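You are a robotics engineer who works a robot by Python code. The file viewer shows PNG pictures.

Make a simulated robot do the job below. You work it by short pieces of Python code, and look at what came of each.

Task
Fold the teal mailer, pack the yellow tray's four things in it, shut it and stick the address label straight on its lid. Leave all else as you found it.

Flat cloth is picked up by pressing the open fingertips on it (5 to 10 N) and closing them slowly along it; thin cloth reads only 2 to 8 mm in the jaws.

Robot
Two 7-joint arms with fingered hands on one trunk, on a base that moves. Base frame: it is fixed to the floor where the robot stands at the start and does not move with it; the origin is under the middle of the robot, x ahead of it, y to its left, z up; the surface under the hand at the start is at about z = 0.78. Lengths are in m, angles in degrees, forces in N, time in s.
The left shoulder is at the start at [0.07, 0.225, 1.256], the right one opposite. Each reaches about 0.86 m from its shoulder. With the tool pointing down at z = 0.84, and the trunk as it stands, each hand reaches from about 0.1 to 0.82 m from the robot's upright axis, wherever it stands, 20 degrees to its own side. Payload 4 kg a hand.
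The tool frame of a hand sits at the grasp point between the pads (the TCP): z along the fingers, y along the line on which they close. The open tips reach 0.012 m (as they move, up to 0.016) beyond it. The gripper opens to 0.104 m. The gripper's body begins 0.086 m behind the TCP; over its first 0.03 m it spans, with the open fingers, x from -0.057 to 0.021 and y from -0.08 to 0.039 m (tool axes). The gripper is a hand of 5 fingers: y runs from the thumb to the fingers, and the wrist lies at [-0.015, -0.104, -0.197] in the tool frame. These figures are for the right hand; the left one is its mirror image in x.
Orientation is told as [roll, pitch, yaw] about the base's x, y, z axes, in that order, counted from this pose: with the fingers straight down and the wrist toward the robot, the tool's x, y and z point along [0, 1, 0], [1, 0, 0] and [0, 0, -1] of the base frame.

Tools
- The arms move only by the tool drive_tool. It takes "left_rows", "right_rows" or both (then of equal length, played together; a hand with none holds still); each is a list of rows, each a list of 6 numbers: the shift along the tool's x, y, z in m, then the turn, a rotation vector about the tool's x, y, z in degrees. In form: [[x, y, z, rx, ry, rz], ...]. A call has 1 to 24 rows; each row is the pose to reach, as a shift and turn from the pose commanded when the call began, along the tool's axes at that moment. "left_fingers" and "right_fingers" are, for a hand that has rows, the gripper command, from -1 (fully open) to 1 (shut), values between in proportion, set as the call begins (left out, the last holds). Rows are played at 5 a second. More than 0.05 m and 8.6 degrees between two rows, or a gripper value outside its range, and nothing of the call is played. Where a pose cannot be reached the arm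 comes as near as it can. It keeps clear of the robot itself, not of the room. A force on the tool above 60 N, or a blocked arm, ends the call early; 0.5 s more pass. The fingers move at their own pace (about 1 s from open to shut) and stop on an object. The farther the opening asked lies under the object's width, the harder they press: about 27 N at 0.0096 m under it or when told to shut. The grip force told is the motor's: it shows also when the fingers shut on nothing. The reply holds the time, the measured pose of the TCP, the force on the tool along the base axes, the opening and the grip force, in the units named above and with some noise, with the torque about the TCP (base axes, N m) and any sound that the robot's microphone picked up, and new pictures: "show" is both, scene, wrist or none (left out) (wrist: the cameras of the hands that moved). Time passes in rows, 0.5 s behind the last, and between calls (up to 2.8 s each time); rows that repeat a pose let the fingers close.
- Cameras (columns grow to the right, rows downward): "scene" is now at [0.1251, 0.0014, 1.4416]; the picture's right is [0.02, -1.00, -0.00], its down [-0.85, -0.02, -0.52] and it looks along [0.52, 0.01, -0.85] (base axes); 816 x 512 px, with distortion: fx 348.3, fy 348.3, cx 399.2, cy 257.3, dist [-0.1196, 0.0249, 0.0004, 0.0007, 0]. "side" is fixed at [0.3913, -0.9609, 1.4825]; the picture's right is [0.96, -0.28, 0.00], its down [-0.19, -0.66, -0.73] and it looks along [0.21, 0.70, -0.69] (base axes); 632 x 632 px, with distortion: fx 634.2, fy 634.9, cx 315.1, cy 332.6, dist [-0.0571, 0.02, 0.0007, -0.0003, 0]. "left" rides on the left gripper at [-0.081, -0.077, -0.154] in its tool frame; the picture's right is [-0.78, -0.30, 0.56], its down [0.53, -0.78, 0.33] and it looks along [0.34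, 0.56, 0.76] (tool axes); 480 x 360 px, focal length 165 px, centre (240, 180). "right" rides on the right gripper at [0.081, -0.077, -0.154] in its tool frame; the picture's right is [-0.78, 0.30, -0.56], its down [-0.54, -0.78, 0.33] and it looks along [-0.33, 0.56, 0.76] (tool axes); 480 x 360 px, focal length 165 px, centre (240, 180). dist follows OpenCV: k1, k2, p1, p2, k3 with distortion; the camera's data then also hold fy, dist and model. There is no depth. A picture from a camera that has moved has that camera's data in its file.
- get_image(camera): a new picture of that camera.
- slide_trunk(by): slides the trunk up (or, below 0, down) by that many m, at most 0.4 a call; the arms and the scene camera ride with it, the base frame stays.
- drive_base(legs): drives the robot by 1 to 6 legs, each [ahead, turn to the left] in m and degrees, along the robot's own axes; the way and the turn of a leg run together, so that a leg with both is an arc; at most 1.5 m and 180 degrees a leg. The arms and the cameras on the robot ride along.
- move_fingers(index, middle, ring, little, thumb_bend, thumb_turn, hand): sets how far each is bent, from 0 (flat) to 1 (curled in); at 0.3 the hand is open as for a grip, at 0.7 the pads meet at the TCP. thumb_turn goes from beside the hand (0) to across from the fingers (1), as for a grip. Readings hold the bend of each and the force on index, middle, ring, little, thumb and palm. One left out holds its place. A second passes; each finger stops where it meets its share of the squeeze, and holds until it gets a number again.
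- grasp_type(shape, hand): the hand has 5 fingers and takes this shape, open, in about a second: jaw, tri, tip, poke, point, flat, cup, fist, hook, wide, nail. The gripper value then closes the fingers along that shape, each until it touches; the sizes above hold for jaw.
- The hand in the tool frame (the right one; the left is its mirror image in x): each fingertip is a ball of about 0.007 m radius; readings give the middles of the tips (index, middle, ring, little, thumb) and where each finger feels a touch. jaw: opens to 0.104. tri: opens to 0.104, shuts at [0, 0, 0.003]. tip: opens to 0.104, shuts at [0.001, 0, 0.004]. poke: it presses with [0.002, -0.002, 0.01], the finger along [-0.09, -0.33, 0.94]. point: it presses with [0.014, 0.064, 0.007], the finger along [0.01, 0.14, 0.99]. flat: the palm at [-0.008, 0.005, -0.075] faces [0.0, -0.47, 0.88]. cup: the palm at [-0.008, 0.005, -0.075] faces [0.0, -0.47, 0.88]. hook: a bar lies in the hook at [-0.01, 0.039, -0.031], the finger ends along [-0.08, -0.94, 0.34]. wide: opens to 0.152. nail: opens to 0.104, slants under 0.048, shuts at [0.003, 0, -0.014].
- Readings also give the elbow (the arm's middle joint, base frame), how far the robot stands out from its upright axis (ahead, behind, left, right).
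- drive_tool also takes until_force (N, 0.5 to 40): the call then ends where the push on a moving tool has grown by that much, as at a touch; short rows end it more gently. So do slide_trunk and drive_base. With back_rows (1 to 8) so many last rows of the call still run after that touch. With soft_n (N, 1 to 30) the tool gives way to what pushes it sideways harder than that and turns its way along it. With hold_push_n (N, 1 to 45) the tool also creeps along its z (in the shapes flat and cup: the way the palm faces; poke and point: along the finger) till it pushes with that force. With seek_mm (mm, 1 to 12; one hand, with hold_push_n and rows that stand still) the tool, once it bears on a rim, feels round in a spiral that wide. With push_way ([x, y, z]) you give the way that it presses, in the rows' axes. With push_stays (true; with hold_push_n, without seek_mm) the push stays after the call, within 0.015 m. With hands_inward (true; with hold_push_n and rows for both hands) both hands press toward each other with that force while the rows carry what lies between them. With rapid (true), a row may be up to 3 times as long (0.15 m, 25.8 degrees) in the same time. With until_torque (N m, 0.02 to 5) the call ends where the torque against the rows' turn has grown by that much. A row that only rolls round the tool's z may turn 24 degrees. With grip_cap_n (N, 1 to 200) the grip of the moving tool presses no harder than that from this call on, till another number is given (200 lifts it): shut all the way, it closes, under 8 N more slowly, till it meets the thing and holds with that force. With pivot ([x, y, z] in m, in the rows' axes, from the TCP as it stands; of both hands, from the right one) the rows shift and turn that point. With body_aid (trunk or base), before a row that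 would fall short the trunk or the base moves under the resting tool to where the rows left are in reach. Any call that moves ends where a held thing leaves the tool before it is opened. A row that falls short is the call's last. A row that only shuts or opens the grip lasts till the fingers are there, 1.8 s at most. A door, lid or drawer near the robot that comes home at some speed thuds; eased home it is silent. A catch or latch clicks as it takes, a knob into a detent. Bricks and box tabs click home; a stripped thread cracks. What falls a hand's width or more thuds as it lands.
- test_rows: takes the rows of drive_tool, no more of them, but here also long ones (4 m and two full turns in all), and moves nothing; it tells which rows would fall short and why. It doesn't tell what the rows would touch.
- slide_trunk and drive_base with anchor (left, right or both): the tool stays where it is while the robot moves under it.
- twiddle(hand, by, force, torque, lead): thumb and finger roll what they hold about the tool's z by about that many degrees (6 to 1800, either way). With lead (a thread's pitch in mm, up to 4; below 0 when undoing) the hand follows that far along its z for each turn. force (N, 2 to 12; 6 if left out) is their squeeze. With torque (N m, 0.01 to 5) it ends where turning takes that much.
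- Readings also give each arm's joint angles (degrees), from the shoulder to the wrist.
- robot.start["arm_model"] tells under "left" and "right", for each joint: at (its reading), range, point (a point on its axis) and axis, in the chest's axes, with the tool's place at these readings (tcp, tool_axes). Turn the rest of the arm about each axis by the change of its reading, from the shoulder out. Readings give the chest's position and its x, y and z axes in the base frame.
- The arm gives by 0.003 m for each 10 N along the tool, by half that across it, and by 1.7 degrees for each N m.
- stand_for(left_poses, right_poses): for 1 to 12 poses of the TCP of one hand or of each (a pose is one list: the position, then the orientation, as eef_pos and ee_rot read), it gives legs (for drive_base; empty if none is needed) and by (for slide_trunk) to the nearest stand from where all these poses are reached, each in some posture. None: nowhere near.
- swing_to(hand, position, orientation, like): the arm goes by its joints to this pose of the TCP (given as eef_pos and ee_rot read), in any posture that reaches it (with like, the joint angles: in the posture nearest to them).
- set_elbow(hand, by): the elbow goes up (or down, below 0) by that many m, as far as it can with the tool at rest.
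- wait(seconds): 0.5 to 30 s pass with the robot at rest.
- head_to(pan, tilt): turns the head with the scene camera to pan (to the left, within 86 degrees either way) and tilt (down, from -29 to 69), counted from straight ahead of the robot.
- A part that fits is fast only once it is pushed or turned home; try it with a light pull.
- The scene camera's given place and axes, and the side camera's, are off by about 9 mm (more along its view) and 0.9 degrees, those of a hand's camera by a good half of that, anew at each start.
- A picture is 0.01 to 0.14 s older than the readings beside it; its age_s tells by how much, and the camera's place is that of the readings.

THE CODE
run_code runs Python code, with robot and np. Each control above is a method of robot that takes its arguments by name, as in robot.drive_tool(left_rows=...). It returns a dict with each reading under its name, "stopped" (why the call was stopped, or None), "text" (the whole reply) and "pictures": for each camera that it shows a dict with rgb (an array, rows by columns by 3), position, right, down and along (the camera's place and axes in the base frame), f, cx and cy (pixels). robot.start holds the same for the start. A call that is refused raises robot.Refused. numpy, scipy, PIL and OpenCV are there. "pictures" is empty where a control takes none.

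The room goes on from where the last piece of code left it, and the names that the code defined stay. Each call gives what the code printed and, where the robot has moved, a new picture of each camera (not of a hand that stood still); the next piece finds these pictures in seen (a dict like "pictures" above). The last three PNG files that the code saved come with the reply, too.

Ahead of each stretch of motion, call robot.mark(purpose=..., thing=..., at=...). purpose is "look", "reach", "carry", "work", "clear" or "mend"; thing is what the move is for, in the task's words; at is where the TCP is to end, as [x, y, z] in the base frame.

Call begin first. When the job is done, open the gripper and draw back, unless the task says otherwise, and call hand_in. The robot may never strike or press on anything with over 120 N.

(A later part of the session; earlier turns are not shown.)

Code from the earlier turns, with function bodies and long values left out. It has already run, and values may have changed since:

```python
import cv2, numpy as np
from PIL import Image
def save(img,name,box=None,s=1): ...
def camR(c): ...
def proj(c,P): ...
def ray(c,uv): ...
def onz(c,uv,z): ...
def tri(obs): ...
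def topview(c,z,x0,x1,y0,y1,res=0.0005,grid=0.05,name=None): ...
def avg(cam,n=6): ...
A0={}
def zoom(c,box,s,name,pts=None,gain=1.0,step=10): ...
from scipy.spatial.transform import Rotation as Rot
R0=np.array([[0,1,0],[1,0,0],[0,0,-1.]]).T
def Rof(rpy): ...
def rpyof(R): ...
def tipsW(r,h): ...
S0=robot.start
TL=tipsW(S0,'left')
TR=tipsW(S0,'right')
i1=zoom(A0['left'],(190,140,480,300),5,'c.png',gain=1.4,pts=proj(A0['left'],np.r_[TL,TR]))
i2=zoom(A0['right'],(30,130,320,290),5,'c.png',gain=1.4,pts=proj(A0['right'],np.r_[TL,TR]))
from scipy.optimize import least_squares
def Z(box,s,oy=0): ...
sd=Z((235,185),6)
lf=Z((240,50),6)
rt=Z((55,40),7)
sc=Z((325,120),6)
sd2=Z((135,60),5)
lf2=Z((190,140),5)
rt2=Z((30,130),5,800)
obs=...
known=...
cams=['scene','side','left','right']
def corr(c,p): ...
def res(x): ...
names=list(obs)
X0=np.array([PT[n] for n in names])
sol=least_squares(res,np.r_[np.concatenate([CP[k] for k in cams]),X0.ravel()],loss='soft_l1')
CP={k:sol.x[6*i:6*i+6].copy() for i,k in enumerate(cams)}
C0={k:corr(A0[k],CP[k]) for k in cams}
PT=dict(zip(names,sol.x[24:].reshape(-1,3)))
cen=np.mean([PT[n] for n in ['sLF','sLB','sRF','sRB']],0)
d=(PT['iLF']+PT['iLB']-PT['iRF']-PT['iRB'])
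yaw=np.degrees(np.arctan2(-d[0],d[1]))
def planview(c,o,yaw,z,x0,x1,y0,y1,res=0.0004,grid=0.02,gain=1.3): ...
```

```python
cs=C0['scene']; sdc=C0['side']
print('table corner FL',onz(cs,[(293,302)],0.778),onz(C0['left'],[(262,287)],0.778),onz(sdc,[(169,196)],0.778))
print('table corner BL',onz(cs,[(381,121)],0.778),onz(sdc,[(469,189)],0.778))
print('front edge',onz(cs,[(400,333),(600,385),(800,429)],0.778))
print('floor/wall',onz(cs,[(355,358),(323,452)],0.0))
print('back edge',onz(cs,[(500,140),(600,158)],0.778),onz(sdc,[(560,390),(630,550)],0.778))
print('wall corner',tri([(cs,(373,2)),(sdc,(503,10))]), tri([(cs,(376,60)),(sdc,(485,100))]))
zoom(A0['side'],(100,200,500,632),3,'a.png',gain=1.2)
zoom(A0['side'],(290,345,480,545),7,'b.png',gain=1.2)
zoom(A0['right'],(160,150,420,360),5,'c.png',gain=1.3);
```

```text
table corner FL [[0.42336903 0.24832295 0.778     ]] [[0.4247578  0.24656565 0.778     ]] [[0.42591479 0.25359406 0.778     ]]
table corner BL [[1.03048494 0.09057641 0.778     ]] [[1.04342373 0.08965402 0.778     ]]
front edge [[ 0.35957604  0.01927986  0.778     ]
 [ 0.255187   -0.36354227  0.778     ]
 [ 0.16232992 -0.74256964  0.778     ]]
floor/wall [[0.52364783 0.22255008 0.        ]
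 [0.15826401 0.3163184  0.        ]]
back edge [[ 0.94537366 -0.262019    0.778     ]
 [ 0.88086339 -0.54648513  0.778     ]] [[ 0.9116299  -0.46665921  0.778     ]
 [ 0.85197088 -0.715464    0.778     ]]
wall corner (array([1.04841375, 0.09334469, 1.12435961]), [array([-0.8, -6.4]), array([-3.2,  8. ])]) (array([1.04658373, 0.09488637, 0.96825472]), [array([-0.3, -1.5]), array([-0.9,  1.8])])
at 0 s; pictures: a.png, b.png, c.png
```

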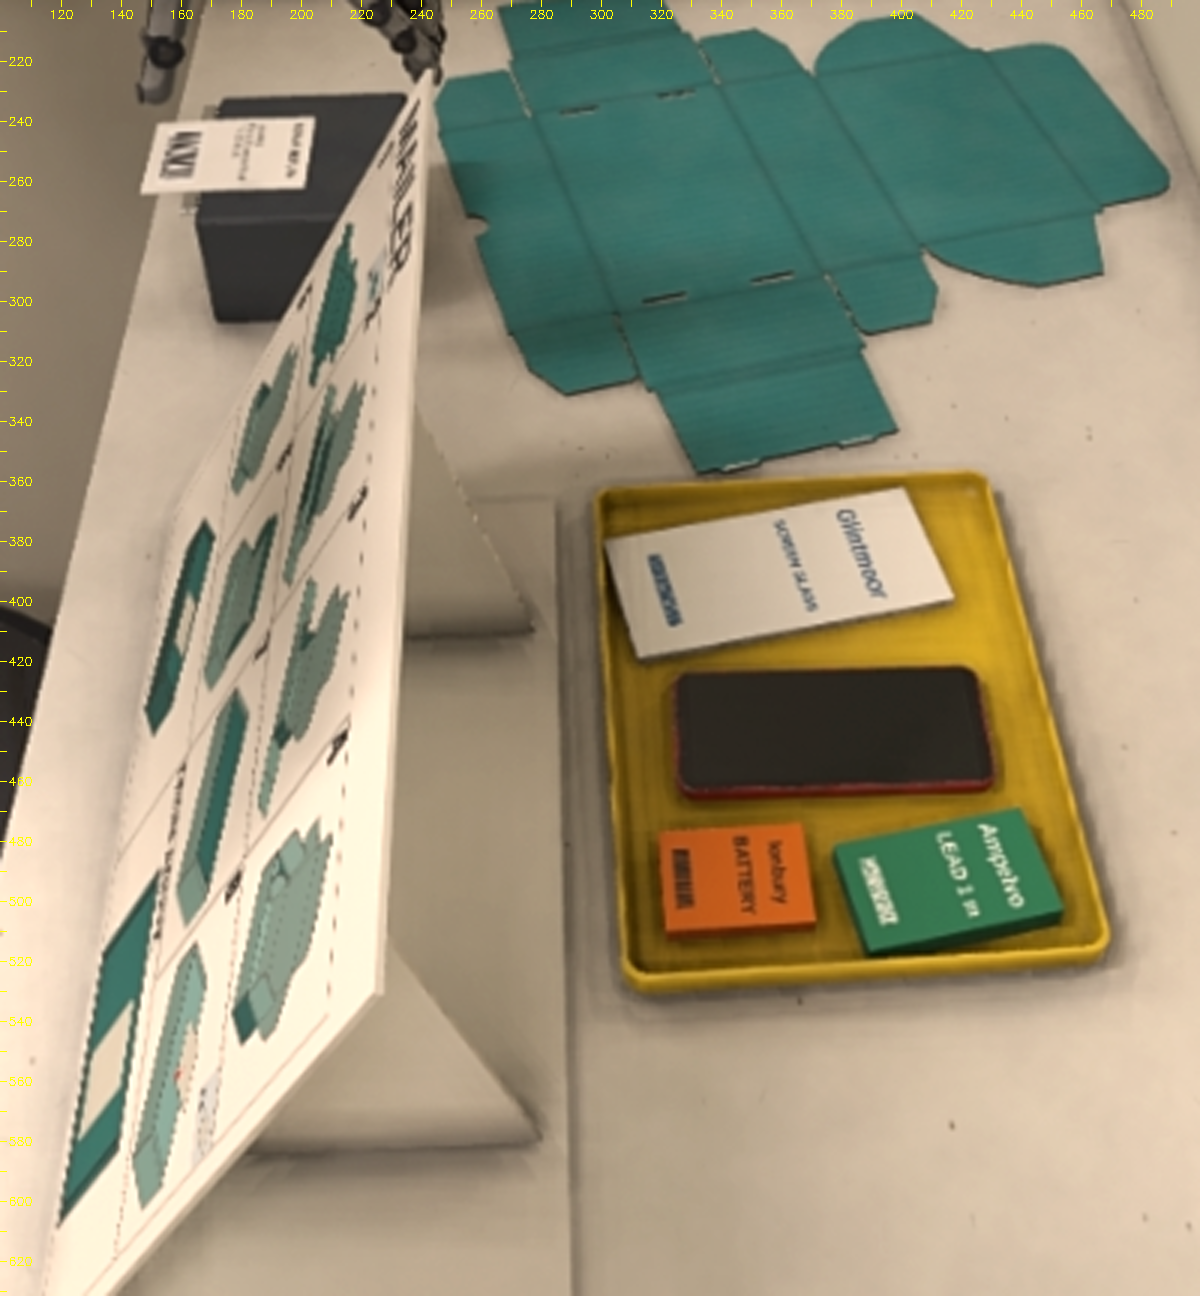

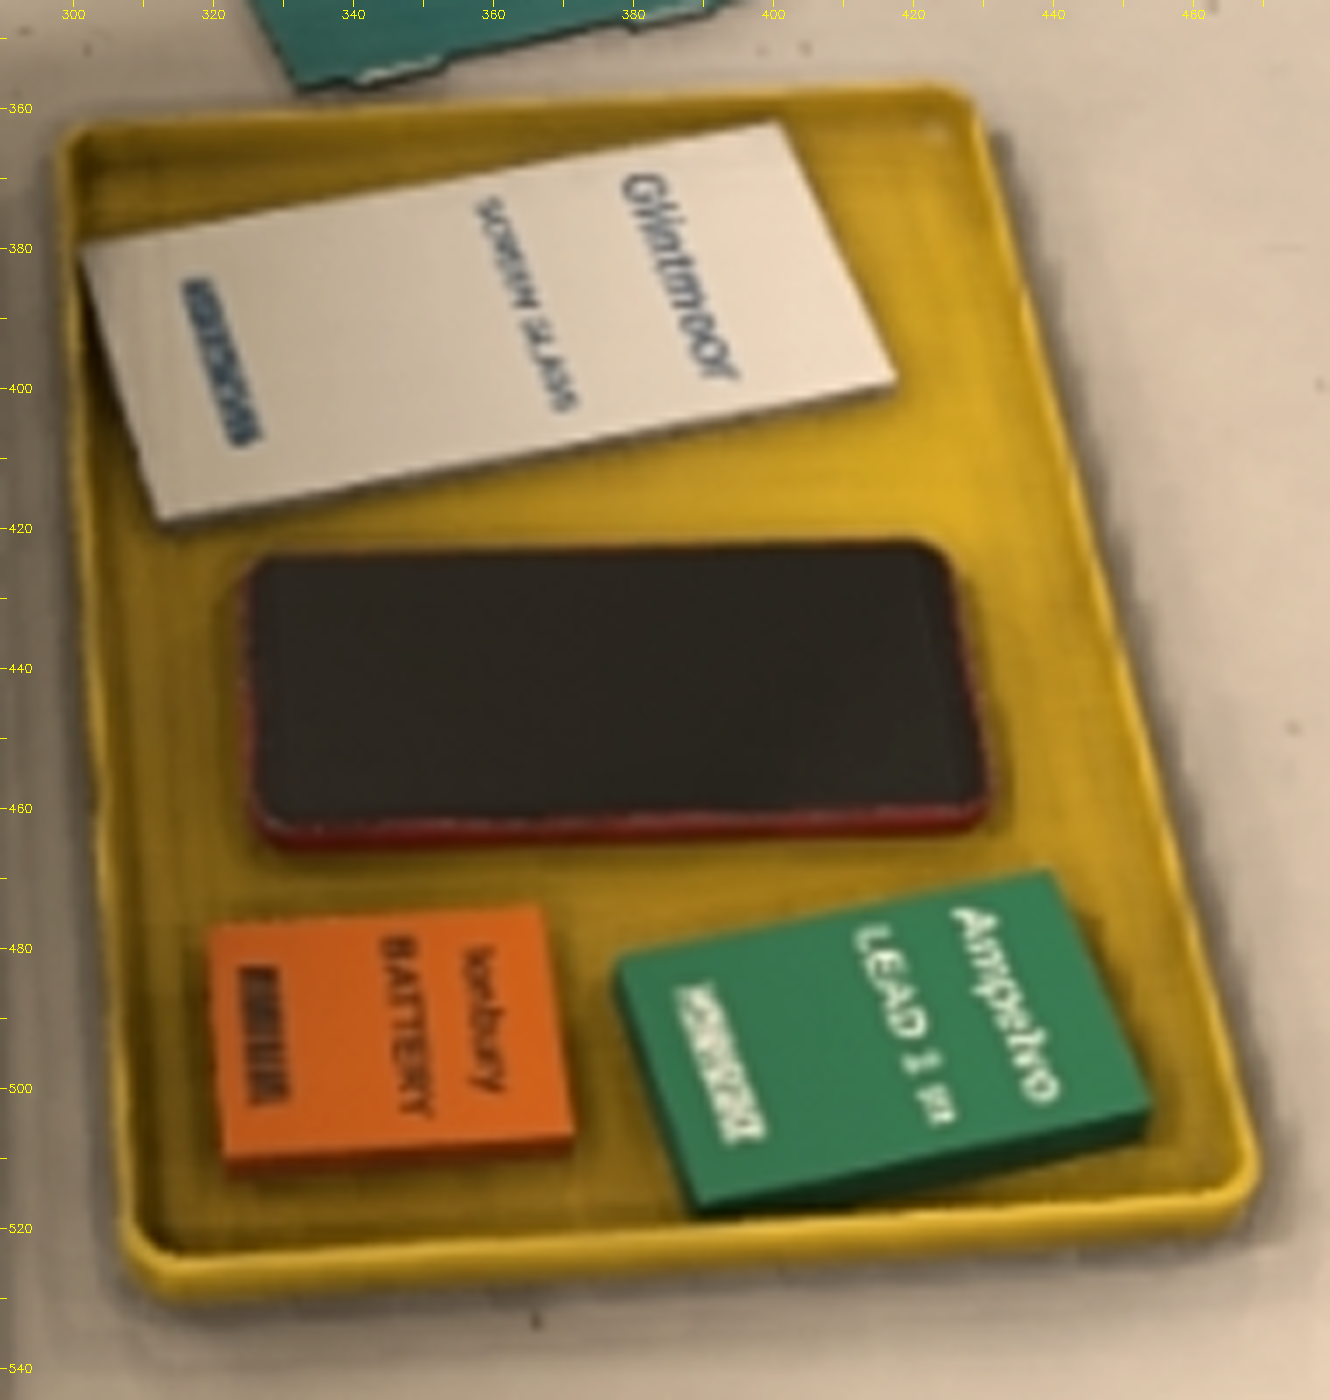

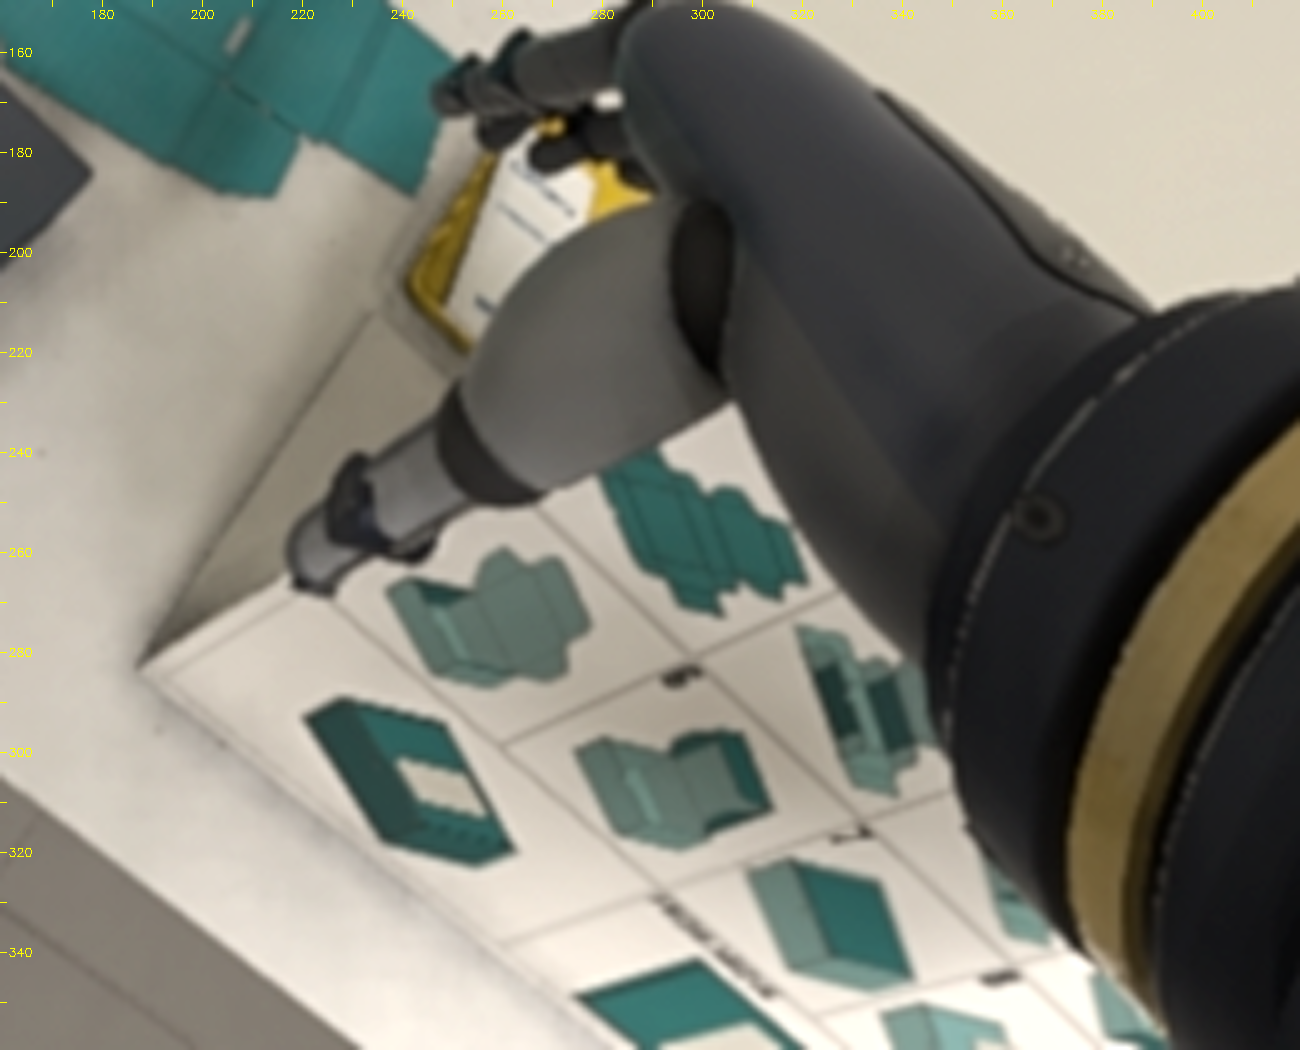

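```python
TA=np.radians(-14.4); TO=np.array([0.425,0.251,0]); TU=np.array([np.cos(TA),np.sin(TA),0]); TV=np.array([-np.sin(TA),np.cos(TA),0]); EZ=np.array([0,0,1.])
def w2t(p): p=np.asarray(p,float)-TO; return np.stack([p@TU,p@TV,p[...,2]],-1)
def t2w(q): q=np.asarray(q,float); return TO+q[...,:1]*TU+q[...,1:2]*TV+q[...,2:3]*EZ
def onplane(c,uv,p0,n):
    v=ray(c,uv); o=np.array(c['position']); t=((p0-o)@n)/(v@n); return o+v*t[:,None]
bl=PT['brd']; br=onz(cs,[(742,383)],0.782)[0]
print('board bottom',w2t(bl),w2t(br))
print('top left',w2t(onplane(sdc,[(243.5,222.5)],bl,TV)),'top right',w2t(onplane(sdc,[(227,531)],br,TV)))
print('foot',w2t(onz(sdc,[(285,366),(290,630)],0.78)))
print('tray rim',w2t(onz(sdc,[(298.5,363),(428,356.5),(470,515),(308,527)],0.793)))
b7=Z((290,345),7)
print('glass',w2t(onz(sdc,[b7(80,245),b7(778,120),b7(897,380),b7(160,520)],0.788)))
print('phone',w2t(onz(sdc,[b7(238,557),b7(945,536),b7(998,803),b7(256,830)],0.790)))
print('batt',w2t(onz(sdc,[b7(207,925),b7(540,905),b7(574,1135),b7(224,1162)],0.788)))
print('lead',w2t(onz(sdc,[b7(615,960),b7(1048,868),b7(1153,1103),b7(700,1208)],0.798)))
for n in ['dBL','dBR','lBL','lBR','lFL','lFR','iLF','iLB','iRF','iRB']: print(n,np.round(w2t(PT[n]),3))
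print('disp front',w2t(onz(C0['right'],[rt2(158,1020),rt2(485,1315)],0.851)))
print('cen',w2t(cen), 'back',w2t(np.array([[1.046,0.092,0],[0.945,-0.262,0],[0.9116,-0.4667,0]])))
r=robot.test_rows(left_rows=[[-0.1,0.15,0.2,0,0,0]],right_rows=[[0.05,0.15,0.1,0,0,40]])
print(r)
print(robot.stand_for(left_poses=[[0.66,0,0.8,0,0,-40]],right_poses=[[0.66,-0.15,0.8,0,0,40]]))
```

```text
board bottom [ 0.05096965 -0.51349876  0.78213813] [ 0.05567725 -0.93001128  0.782     ]
top left [[ 0.20211198 -0.51349876  1.04536774]] top right [[ 0.20636538 -0.93001128  1.04348046]]
foot [[ 0.24290273 -0.50691012  0.78      ]
 [ 0.24544877 -0.90335247  0.78      ]]
tray rim [[ 0.26372982 -0.51406274  0.793     ]
 [ 0.46106956 -0.50992941  0.793     ]
 [ 0.46689672 -0.78092208  0.793     ]
 [ 0.2690625  -0.7873537   0.793     ]]
glass [[ 0.26655522 -0.54323473  0.788     ]
 [ 0.41899449 -0.51391343  0.788     ]
 [ 0.43318956 -0.5887581   0.788     ]
 [ 0.28065426 -0.61800709  0.788     ]]
phone [[ 0.29563743 -0.62963744  0.79      ]
 [ 0.43586687 -0.63120194  0.79      ]
 [ 0.43538698 -0.69500196  0.79      ]
 [ 0.2957497  -0.69426252  0.79      ]]
batt [[ 0.28570599 -0.71339691  0.788     ]
 [ 0.34737142 -0.711958    0.788     ]
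 [ 0.34865337 -0.76027562  0.788     ]
 [ 0.28646986 -0.76274355  0.788     ]]
lead [[ 0.35856111 -0.73100798  0.798     ]
 [ 0.44014911 -0.71532205  0.798     ]
 [ 0.44979934 -0.76508212  0.798     ]
 [ 0.36768754 -0.78157635  0.798     ]]
dBL [ 0.159 -0.244  0.851]
dBR [ 0.159 -0.361  0.851]
lBL [ 0.109 -0.269  0.854]
lBR [ 0.109 -0.336  0.854]
lFL [ 0.019 -0.269  0.853]
lFR [ 0.019 -0.336  0.854]
iLF [ 0.205 -0.037  0.78 ]
iLB [ 0.313 -0.009  0.779]
iRF [ 0.316 -0.491  0.779]
iRB [ 0.424 -0.464  0.779]
disp front [[ 0.05203967 -0.2439687   0.851     ]
 [ 0.04712386 -0.36369099  0.851     ]]
cen [ 0.31376713 -0.25038501  0.77991573] back [[ 6.41031835e-01  4.31697310e-04  0.00000000e+00]
 [ 6.31241156e-01 -3.67564420e-01  0.00000000e+00]
 [ 6.49797298e-01 -5.74139636e-01  0.00000000e+00]]
{'stopped': None, 'text': 'every row is in reach\nleft fingertips at the last pose, as now bent (base frame): [[0.706, -0.001, 0.829], [0.707, 0.016, 0.828], [0.708, 0.033, 0.832], [0.705, 0.048, 0.851], [0.589, 0.005, 0.83]]\nright fingertips at the last pose, as now bent (base frame): [[0.637, -0.189, 0.9], [0.627, -0.202, 0.899], [0.616, -0.215, 0.903], [0.605, -0.225, 0.922], [0.544, -0.118, 0.901]]', 'every row is in reach': '', 'left fingertips at the last pose, as now bent (base frame)': [[0.706, -0.001, 0.829], [0.707, 0.016, 0.828], [0.708, 0.033, 0.832], [0.705, 0.048, 0.851], [0.589, 0.005, 0.83]], 'right fingertips at the last pose, as now bent (base frame)': [[0.637, -0.189, 0.9], [0.627, -0.202, 0.899], [0.616, -0.215, 0.903], [0.605, -0.225, 0.922], [0.544, -0.118, 0.901]], 'pictures': {}}
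{'stopped': None, 'text': 'legs: [[0.075, 0.0]]\nby: -0.1', 'legs': [[0.075, 0.0]], 'by': -0.1, 'pictures': {}}
at 0 s; pictures: scene, side
```

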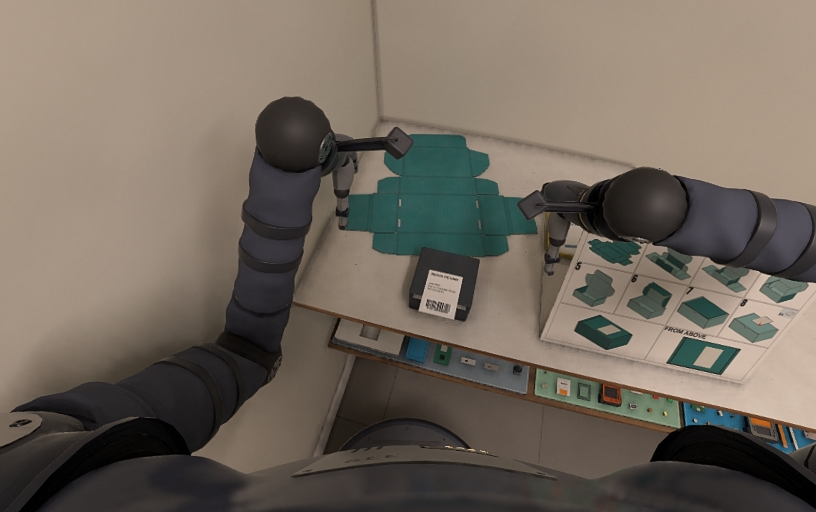

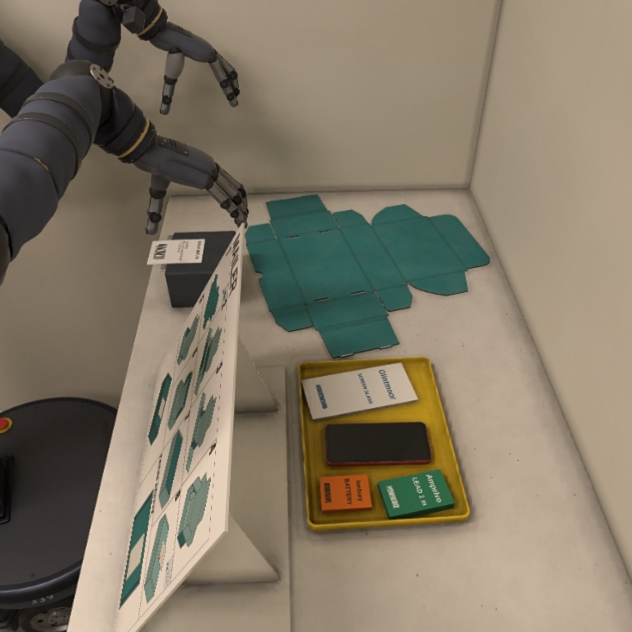

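```python
AM=robot.start['arm_model']
def _rot(a,t):
    a=a/np.linalg.norm(a); K=np.array([[0,-a[2],a[1]],[a[2],0,-a[0]],[-a[1],a[0],0]]); return np.eye(3)+np.sin(t)*K+(1-np.cos(t))*K@K
_M={h:dict(at=np.array(AM[h]['at']),P=np.array(AM[h]['point']),A=np.array(AM[h]['axis']),tcp=np.array(AM[h]['tcp']),T=np.array(AM[h]['tool_axes']).T,rng=np.array(AM[h]['range'])) for h in ['left','right']}
def fk(h,q):
    m=_M[h]; R=np.eye(3); t=np.zeros(3); Ps=[];As=[]
    for i in range(7):
        p=R@m['P'][i]+t; a=R@m['A'][i]; Ps.append(p); As.append(a)
        Q=_rot(a,np.radians(q[i]-m['at'][i])); R=Q@R; t=Q@(t-p)+p
    return R@m['tcp']+t,R@m['T'],np.array(Ps),np.array(As)
def Rz(d): return Rot.from_euler('z',d,degrees=True).as_matrix()
def Rx(d): return Rot.from_euler('x',d,degrees=True).as_matrix()
def Ry(d): return Rot.from_euler('y',d,degrees=True).as_matrix()
def ik(h,p,R,q0,sw=None,it=60):
    # p,R in chest frame; sw: swivel (0 elbow down, + outward)
    m=_M[h]; q=np.array(q0,float)
    for k in range(it):
        t,T,Ps,As=fk(h,q)
        e=np.r_[p-t,Rot.from_matrix(R@T.T).as_rotvec()*0.3]
        J=np.vstack([np.cross(As,t-Ps).T,As.T*0.3])
        if sw is not None:
            s0=swivel(h,Ps); g=np.zeros(7)
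            for j in range(3):
                qq=q.copy(); qq[j]+=0.5; g[j]=(swivel(h,fk(h,qq)[2])-s0)/0.5
            J=np.vstack([J,g*0.1]); e=np.r_[e,np.radians(sw-s0)*0.1]
        if np.linalg.norm(e)<2e-5: break
        dq=J.T@np.linalg.solve(J@J.T+1e-4*np.eye(len(e)),e)
        dq=np.degrees(dq); dq*=min(1,20/np.abs(dq).max())
        q=np.clip(q+dq,m['rng'][:,0],m['rng'][:,1])
    return q,np.linalg.norm(e)
def swivel(h,Ps):
    S,E,W=Ps[1],Ps[3],Ps[5]; n=(W-S)/np.linalg.norm(W-S)
    d=-EZ-n*(-EZ@n); d/=np.linalg.norm(d); o=np.cross(n,d)*(1 if h=='left' else -1)
    if o[1]*(1 if h=='left' else -1)<0 and n[0]>0: o=-o
    return np.degrees(np.arctan2((E-S)@o,(E-S)@d))
for h in ['left','right']:
    t,T,Ps,As=fk(h,_M[h]['at']); print(h,swivel(h,Ps),np.linalg.norm(Ps[3]-Ps[1]),np.linalg.norm(Ps[5]-Ps[3]),T.T@As[6],T.T@(Ps[5]-t))
    for e in [2,20,40,60]:
        q=_M[h]['at'].copy(); q[3]=e; Ps=fk(h,q)[2]; print(e,np.linalg.norm(Ps[5]-Ps[1]),end='; ')
    print()
print('shelf',w2t(onplane(cs,[(329,345)],TO,TV)),w2t(onplane(cs,[(329,345)],TO-0.02*TV,TV)))
for z in [0.2,0.25,0.3]: print(z,onz(cs,[(405,419),(343,447),(470,447)],z),onz(sdc,[(13,457),(9,520)],z))
zoom(A0['side'],(0,0,260,260),5,'a.png',gain=1.5)
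zoom(A0['side'],(0,380,160,632),4,'b.png',gain=1.8);
```

```text
left 12.492989387033516 0.33062917294152977 0.31057123176495277 [-5.9390000e-05 -6.0182012e-01 -7.9865972e-01] [ 0.015052   -0.10446849 -0.19725228]
2 0.6405505880641692; 20 0.6371845812589727; 40 0.6150785216006885; 60 0.574305435873965; 
right 87.57075622444306 0.3305619609089951 0.31061867297379275 [-1.8540000e-05  6.0188097e-01  7.9864022e-01] [-0.01499372 -0.10440344 -0.19718364]
2 0.6405293231002145; 20 0.6371686288330268; 40 0.6150687145449399; 60 0.5743018230516231; 
shelf [[ 2.42828914e-02 -4.40676955e-18  4.07802026e-01]] [[ 0.00789645 -0.02        0.47392071]]
0.2 [[ 0.26369713  0.00923987  0.2       ]
 [ 0.1710731   0.20924615  0.2       ]
 [ 0.17851177 -0.20191338  0.2       ]] [[-0.07175302  0.1384644   0.2       ]
 [-0.07368305 -0.04244122  0.2       ]]
0.25 [[ 0.25798831  0.0090711   0.25      ]
 [ 0.16908454  0.2010441   0.25      ]
 [ 0.17622443 -0.19360115  0.25      ]] [[-0.05374682  0.09578715  0.25      ]
 [-0.05560164 -0.0780677   0.25      ]]
0.3 [[ 0.25227949  0.00890234  0.3       ]
 [ 0.16709598  0.19284206  0.3       ]
 [ 0.1739371  -0.18528892  0.3       ]] [[-0.03574063  0.0531099   0.3       ]
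 [-0.03752022 -0.11369418  0.3       ]]
at 0 s; pictures: a.png, b.png
```

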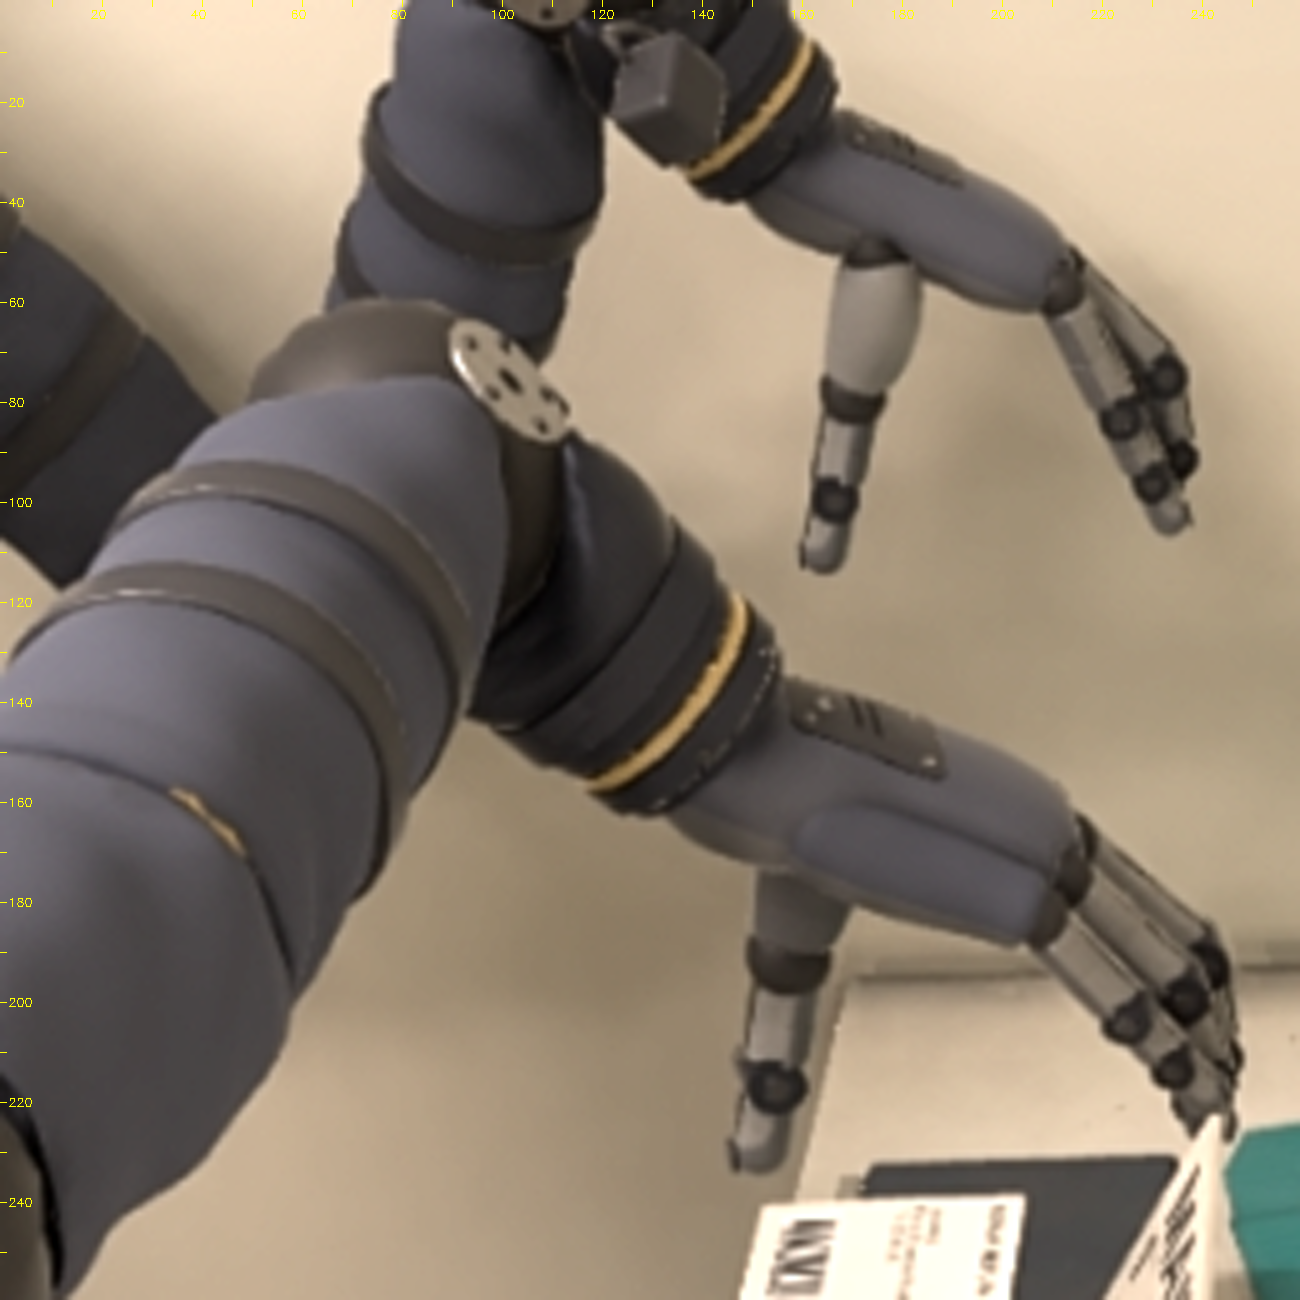

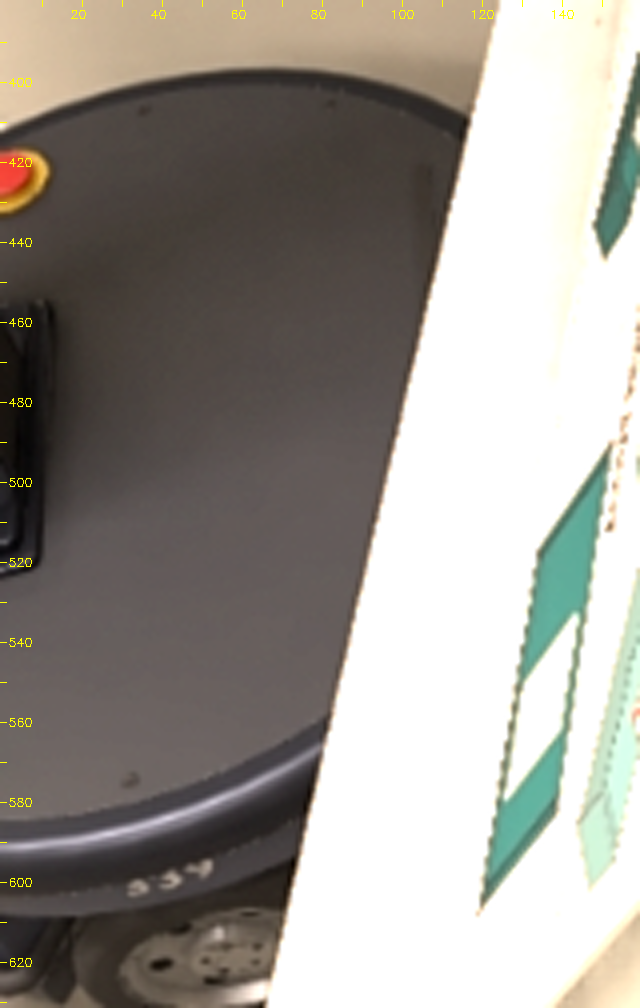

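```python
z5=Z((0,0),5)
pL=np.array(S0['left_eef_pos']); RL=Rof(S0['left_ee_rot'])
def totool(uv,xt): 
    P=onplane(sdc,[uv],pL+RL[:,0]*xt,RL[:,0])[0]; return np.round((P-pL)@RL*1000,1)
for n,uv,xt in [('MCP',(1062,287),-0.014),('PIP',(1120,418),-0.012),('DIP',(1152,483),-0.010),('tip',(1168,514),-0.006),('nail',(1192,524),-0.006),
  ('t0',(878,250),0),('t1',(853,405),0),('t2',(836,497),0),('ttip',(824,551),0),('tnail',(803,567),0),('tnail0',(801,540),0),('ring lo',(700,190),0.015),('ring hi',(835,75),0.015),('cam',(668,100),-0.081),('back',(1000,185),0.015),('palm',(930,285),-0.015)]:
    print(n,totool(z5(*uv),xt))
pR=np.array(S0['right_eef_pos']); RR=Rof(S0['right_ee_rot'])
def totoolR(uv,xt): 
    P=onplane(sdc,[uv],pR+RR[:,0]*xt,RR[:,0])[0]; return np.round((P-pR)@RR*1000,1)
for n,uv,xt in [('lMCP',(1043,918),-0.053),('lPIP',(1128,1022),-0.05),('lDIP',(1172,1068),-0.047),('t1',(790,965),0),('t2',(777,1087),0),('ttip',(758,1146),0),('tnail',(732,1170),0),('tnail0',(728,1140),0),('ring lo',(610,800),-0.015),('ring hi',(775,640),-0.015)]:
    print(n,totoolR(z5(*uv),xt))
i1=zoom(A0['side'],(140,205,170,240),20,'a.png',gain=1.5)
i2=zoom(A0['left'],(235,245,270,280),20,'a.png',gain=1.7)
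i3=zoom(A0['side'],(215,75,245,110),20,'a.png',gain=1.5)
Image.fromarray(np.hstack([i1,i2,i3])).save('a.png')
```

```text
MCP [-14.   31.3 -79.2]
PIP [-12.   45.9 -33.5]
DIP [-10.   54.8  -9.1]
tip [-6.  59.9  4.1]
nail [-6.  67.9  8.8]
t0 [ -0.  -24.4 -92.9]
t1 [ -0.  -39.9 -44.4]
t2 [ -0.  -50.3 -14.6]
ttip [ -0.  -57.2   3.3]
tnail [ -0.  -65.1   7.9]
tnail0 [  0.  -64.2  -1.5]
ring lo [  15.   -75.9 -112.7]
ring hi [  15.   -28.5 -142.5]
cam [ -81.   -83.  -167.9]
back [  15.    18.7 -103.7]
palm [-15.  -10.9 -85.2]
lMCP [-53.   21.1 -82.5]
lPIP [-50.   39.2 -47.7]
lDIP [-47.   49.6 -30.1]
t1 [  0.  -40.4 -50.3]
t2 [  0.  -50.  -14.8]
ttip [  0.  -58.2   2.4]
tnail [  0.  -66.3   8.5]
tnail0 [  0.  -65.6  -1.1]
ring lo [ -15.   -75.1 -111.2]
ring hi [ -15.   -29.4 -145.4]
at 0 s; pictures: a.png
```

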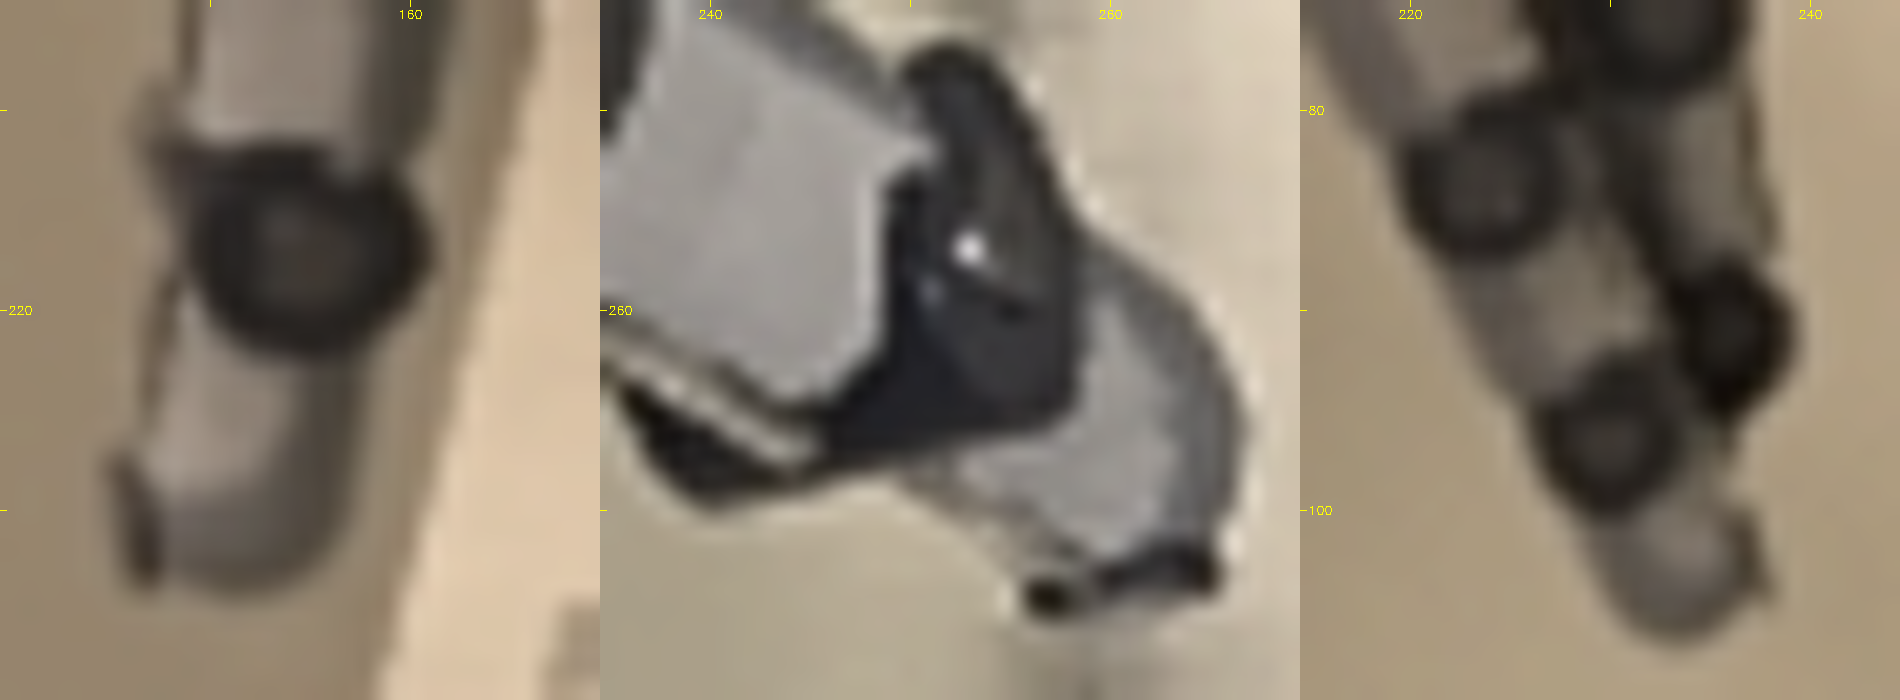

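```python
import time
ZT=0.778
BO=np.array([cen[0],cen[1],ZT]); BYAW=yaw
def b2w(q): return BO+np.asarray(q,float)/1000@Rz(BYAW).T
def w2b(p): return (np.asarray(p,float)-BO)@Rz(BYAW)*1000
def seg(a,b,r0,r1,n): return [np.r_[np.array(a)*(1-t)+np.array(b)*t,r0*(1-t)+r1*t] for t in np.linspace(0,1,n)]
HB=seg((-15,-104,-197),(-15,-53,-129),42,33,4)+sum([seg((x,-35,-110),(x,25,-83),17,14,4) for x in (-44,-18,8)],[])+seg((0,-24,-93),(0,-35,-58),16,14,3)+[np.array([81,-83,-165,24])]+seg((10,-75,-165),(70,-83,-172),10,10,3)
HB=np.array(HB)/1000
MCP=np.array([[14,31,-79],[-9,33,-79],[-31,29,-80],[-51,21,-82.]])/1000
TJ=np.array([[0.006,0.059,0.003],[-0.011,0.059,0.004],[-0.028,0.06,0],[-0.043,0.057,-0.019],[0,-0.06,0.002]])
def handsph(h,tips=None):
    t=TJ.copy() if tips is None else np.array(tips)*([-1,1,1] if h=='left' else 1)
    S=[HB]
    for i in range(4):
        L=[0.088,0.09,0.087,0.074][i]; d=t[i]-MCP[i]; n=np.linalg.norm(d); b=np.sqrt(max(L*L-n*n,0))/2
        o=np.array([0,d[2],-d[1]]); o/=np.linalg.norm(o); k=MCP[i]+d*0.55+o*b
        S+= [np.array(seg(MCP[i],k,0.01,0.009,4)+seg(k,t[i],0.009,0.007,5))]
    S+=[np.array(seg((0,-0.035,-0.055),t[4],0.011,0.008,6))]
    S=np.vstack(S)
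    if h=='left': S[:,0]*=-1
    return S
def armsph(Ps):
    return np.array(seg(Ps[1],Ps[3],0.07,0.05,7)+seg(Ps[3],Ps[5],0.05,0.042,9))
_bd=np.array([0.151,0,0.263]); _bl=np.linalg.norm(_bd); _bd/=_bl; _bn=np.array([_bd[2],0,-_bd[0]])
def dbox(q,lo,hi): 
    d=np.maximum(np.array(lo)-q,q-np.array(hi)); return np.linalg.norm(np.maximum(d,0),axis=1)+np.minimum(d.max(1),0)
def envclear(S):
    q=w2t(S[:,:3]); r=S[:,3]
    e=q-np.array([0.051,0,0.782]); qb=np.stack([e@_bd,q[:,1],e@_bn],1)
    return dict(wall=(-q[:,1]-r).min(),back=(0.635-q[:,0]-r).min(),board=(dbox(qb,[0,-0.93,-0.003],[_bl,-0.513,0.006])-r).min(),
       disp=(dbox(q,[0.019,-0.364,0.7],[0.16,-0.243,0.855])-r).min())
def place(S,p,R): return np.c_[S[:,:3]@R.T+p,S[:,3]]
def ORI(yaw=0,pitch=0,roll=0): return Rz(BYAW+yaw)@Ry(pitch)@Rx(roll)@R0
QN={'left':[40,20,-20,80,0,-60,20],'right':[40,20,-20,80,0,-60,20]}
def scan(h,p,R,cp,ch,sws=range(-20,111,15)):
    Rc=Rz(ch); out=[]; q=np.array(QN[h],float)
    for sw in sws:
        q2,e=ik(h,Rc.T@(p-cp),Rc.T@R,q,sw,it=25)
        if e>2e-3: continue
        q=q2; Ps=fk(h,q)[2]@Rc.T+cp
        c=envclear(armsph(Ps)); out.append((sw,min(c.values()),min(c,key=c.get),q))
    return out
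keys=[('right',(-104,-85,12),(0,-10,0)),('right',(215,-105,12),(-15,10,0)),('right',(0,-70,60),(0,0,0)),('right',(0,-60,10),(25,0,0)),('right',(0,-103,25),(90,10,0)),('right',(0,-214,12),(90,0,0)),('right',(-42,-160,12),(-15,0,0)),
('left',(0,60,10),(-35,0,0)),('left',(-42,160,12),(0,0,0)),('left',(0,103,25),(-90,15,0))]
for h,p,o in keys: print(h,p,{k:round(v,3) for k,v in envclear(place(handsph(h),b2w(p),ORI(*o))).items()})
t0=time.time()
for (u,v,hd,z) in [(-0.17,-0.39,14,1.30),(-0.17,-0.39,14,1.37),(-0.15,-0.42,25,1.34)]:
    cp=t2w([u,v,z]); print('stand',u,v,hd,z,np.round(cp,3))
    for h,p,o in keys:
        s=scan(h,b2w(p),ORI(*o),cp,hd-14.4)
        print('  ',h,p,[(a,int(b*1000),c[:2]) for a,b,c,_ in s])
print(time.time()-t0)
```

```text
right (-104, -85, 12) {'wall': np.float64(0.281), 'back': np.float64(0.331), 'board': np.float64(0.074), 'disp': np.float64(0.01)}
right (215, -105, 12) {'wall': np.float64(0.195), 'back': np.float64(0.015), 'board': np.float64(0.297), 'disp': np.float64(0.309)}
right (0, -70, 60) {'wall': np.float64(0.235), 'back': np.float64(0.232), 'board': np.float64(0.116), 'disp': np.float64(0.104)}
right (0, -60, 10) {'wall': np.float64(0.259), 'back': np.float64(0.229), 'board': np.float64(0.104), 'disp': np.float64(0.087)}
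right (0, -103, 25) {'wall': np.float64(0.275), 'back': np.float64(0.224), 'board': np.float64(0.103), 'disp': np.float64(0.145)}
right (0, -214, 12) {'wall': np.float64(0.386), 'back': np.float64(0.189), 'board': np.float64(0.105), 'disp': np.float64(0.179)}
right (-42, -160, 12) {'wall': np.float64(0.309), 'back': np.float64(0.257), 'board': np.float64(0.047), 'disp': np.float64(0.096)}
left (0, 60, 10) {'wall': np.float64(0.098), 'back': np.float64(0.26), 'board': np.float64(0.253), 'disp': np.float64(0.079)}
left (-42, 160, 12) {'wall': np.float64(0.04), 'back': np.float64(0.334), 'board': np.float64(0.286), 'disp': np.float64(0.084)}
left (0, 103, 25) {'wall': np.float64(0.057), 'back': np.float64(0.276), 'board': np.float64(0.337), 'disp': np.float64(0.125)}
stand -0.17 -0.39 14 1.3 [ 0.163 -0.084  1.3  ]
   right (-104, -85, 12) [(-20, 69, 'bo'), (-5, 60, 'bo'), (10, 45, 'bo'), (25, 33, 'bo'), (40, 20, 'bo'), (55, 7, 'bo'), (70, -11, 'bo'), (85, -18, 'bo'), (100, -18, 'bo')]
   right (215, -105, 12) []
   right (0, -70, 60) [(-20, 70, 'bo'), (-5, 41, 'bo'), (10, 13, 'bo'), (25, -10, 'bo'), (40, -29, 'bo'), (55, -41, 'bo'), (70, -19, 'bo'), (85, 9, 'bo'), (100, 38, 'bo')]
   right (0, -60, 10) [(-20, 39, 'bo'), (-5, 12, 'bo'), (10, -13, 'bo'), (25, -36, 'bo'), (40, -49, 'bo'), (55, -48, 'bo'), (70, -42, 'bo'), (85, -13, 'bo'), (100, 8, 'bo')]
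   right (0, -103, 25) [(-20, 12, 'bo'), (-5, -19, 'bo'), (10, -37, 'bo'), (25, -49, 'bo'), (40, -45, 'bo'), (55, -35, 'bo'), (70, 1, 'bo'), (85, 39, 'bo'), (100, 69, 'bo')]
   right (0, -214, 12) [(-20, -45, 'bo'), (-5, -47, 'bo'), (10, -49, 'bo'), (25, -52, 'bo'), (40, -49, 'bo'), (55, -45, 'bo'), (70, -17, 'bo'), (85, 13, 'bo'), (100, 45, 'bo')]
   right (-42, -160, 12) [(-20, 23, 'bo'), (-5, 7, 'bo'), (10, -6, 'bo'), (25, -19, 'bo'), (40, -29, 'bo'), (55, -39, 'bo'), (70, -48, 'bo'), (85, -44, 'bo'), (100, -29, 'bo')]
   left (0, 60, 10) [(-20, 84, 'wa'), (-5, 84, 'wa'), (10, 65, 'wa'), (25, 12, 'wa'), (40, -34, 'wa'), (55, -72, 'wa'), (70, -99, 'wa'), (85, -112, 'wa'), (100, -111, 'wa')]
   left (-42, 160, 12) [(-20, 73, 'wa'), (-5, 73, 'wa'), (10, 66, 'wa'), (25, 5, 'wa'), (40, -50, 'wa'), (55, -96, 'wa'), (70, -131, 'wa'), (85, -150, 'wa'), (100, -154, 'wa')]
   left (0, 103, 25) [(-20, 56, 'wa'), (-5, 56, 'wa'), (10, 55, 'wa'), (25, 10, 'wa'), (40, -30, 'wa'), (55, -63, 'wa'), (70, -87, 'wa'), (85, -100, 'wa'), (100, -101, 'wa')]
stand -0.17 -0.39 14 1.37 [ 0.163 -0.084  1.37 ]
   right (-104, -85, 12) [(-20, 70, 'bo'), (-5, 63, 'bo'), (10, 54, 'bo'), (25, 42, 'bo'), (40, 32, 'bo'), (55, 21, 'bo'), (70, 11, 'bo'), (85, 4, 'bo'), (100, 0, 'bo')]
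   right (215, -105, 12) []
   right (0, -70, 60) [(-20, 73, 'bo'), (-5, 52, 'bo'), (10, 28, 'bo'), (25, 7, 'bo'), (40, -9, 'bo'), (55, -16, 'bo'), (70, 0, 'bo'), (85, 23, 'bo'), (100, 47, 'bo')]
   right (0, -60, 10) [(-20, 42, 'bo'), (-5, 22, 'bo'), (10, 1, 'bo'), (25, -17, 'bo'), (40, -32, 'bo'), (55, -43, 'bo'), (70, -31, 'bo'), (85, -9, 'bo'), (100, 12, 'bo')]
   right (0, -103, 25) [(-20, 9, 'bo'), (-5, -13, 'bo'), (10, -33, 'bo'), (25, -29, 'bo'), (40, -15, 'bo'), (55, 4, 'bo'), (70, 29, 'bo'), (85, 52, 'bo'), (100, 71, 'bo')]
   right (0, -214, 12) [(-20, -32, 'bo'), (-5, -35, 'bo'), (10, -32, 'bo'), (25, -29, 'bo'), (40, -22, 'bo'), (55, -6, 'bo'), (70, 13, 'bo'), (85, 36, 'bo'), (100, 56, 'bo')]
   right (-42, -160, 12) [(-20, 24, 'bo'), (-5, 11, 'bo'), (10, -1, 'bo'), (25, -13, 'bo'), (40, -22, 'bo'), (55, -27, 'bo'), (70, -34, 'bo'), (85, -40, 'bo'), (100, -24, 'bo')]
   left (0, 60, 10) [(-20, 84, 'wa'), (-5, 84, 'wa'), (10, 70, 'wa'), (25, 25, 'wa'), (40, -14, 'wa'), (55, -47, 'wa'), (70, -70, 'wa'), (85, -81, 'wa'), (100, -81, 'wa')]
   left (-42, 160, 12) [(-20, 73, 'wa'), (-5, 73, 'wa'), (10, 70, 'wa'), (25, 15, 'wa'), (40, -33, 'wa'), (55, -75, 'wa'), (70, -106, 'wa'), (85, -123, 'wa'), (100, -127, 'wa')]
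   left (0, 103, 25) [(-20, 56, 'wa'), (-5, 56, 'wa'), (10, 56, 'wa'), (25, 24, 'wa'), (40, -8, 'wa'), (55, -36, 'wa'), (70, -56, 'wa'), (85, -67, 'wa'), (100, -68, 'wa')]
stand -0.15 -0.42 25 1.34 [ 0.175 -0.119  1.34 ]
   right (-104, -85, 12) [(-20, 62, 'bo'), (-5, 50, 'bo'), (10, 36, 'bo'), (25, 23, 'bo'), (40, 7, 'bo'), (55, -17, 'bo'), (70, -29, 'bo'), (85, -30, 'bo'), (100, -13, 'bo')]
   right (215, -105, 12) []
   right (0, -70, 60) [(-20, 59, 'bo'), (-5, 30, 'bo'), (10, 3, 'bo'), (25, -20, 'bo'), (40, -39, 'bo'), (55, -26, 'bo'), (70, 2, 'bo'), (85, 32, 'bo'), (100, 56, 'bo')]
   right (0, -60, 10) [(-20, 29, 'bo'), (-5, 2, 'bo'), (10, -22, 'bo'), (25, -43, 'bo'), (40, -42, 'bo'), (55, -44, 'bo'), (70, -12, 'bo'), (85, 11, 'bo'), (100, 29, 'bo')]
   right (0, -103, 25) [(-20, 3, 'bo'), (-5, -25, 'bo'), (10, -37, 'bo'), (25, -51, 'bo'), (40, -42, 'bo'), (55, -10, 'bo'), (70, 32, 'bo'), (85, 71, 'bo'), (100, 95, 'bo')]
   right (0, -214, 12) [(-20, -40, 'bo'), (-5, -41, 'bo'), (10, -44, 'bo'), (25, -49, 'bo'), (40, -49, 'bo'), (55, -27, 'bo'), (70, 2, 'bo'), (85, 39, 'bo'), (100, 73, 'bo')]
   right (-42, -160, 12) [(-20, 15, 'bo'), (-5, 0, 'bo'), (10, -13, 'bo'), (25, -24, 'bo'), (40, -34, 'bo'), (55, -47, 'bo'), (70, -43, 'bo'), (85, -28, 'bo'), (100, -11, 'bo')]
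   left (0, 60, 10) [(-20, 98, 'wa'), (-5, 98, 'wa'), (10, 95, 'wa'), (25, 49, 'wa'), (40, 7, 'wa'), (55, -26, 'wa'), (70, -51, 'wa'), (85, -65, 'wa'), (100, -67, 'wa')]
   left (-42, 160, 12) [(-20, 73, 'wa'), (-5, 73, 'wa'), (10, 73, 'wa'), (25, 42, 'wa'), (40, -8, 'wa'), (55, -52, 'wa'), (70, -85, 'wa'), (85, -106, 'wa'), (100, -113, 'wa')]
   left (0, 103, 25) [(-20, 56, 'wa'), (-5, 56, 'wa'), (10, 56, 'wa'), (25, 45, 'wa'), (40, 13, 'wa'), (55, -12, 'wa'), (70, -32, 'wa'), (85, -43, 'wa'), (100, -45, 'wa')]
5.7841973304748535
at 0 s; pictures: none, as the robot has not moved
```

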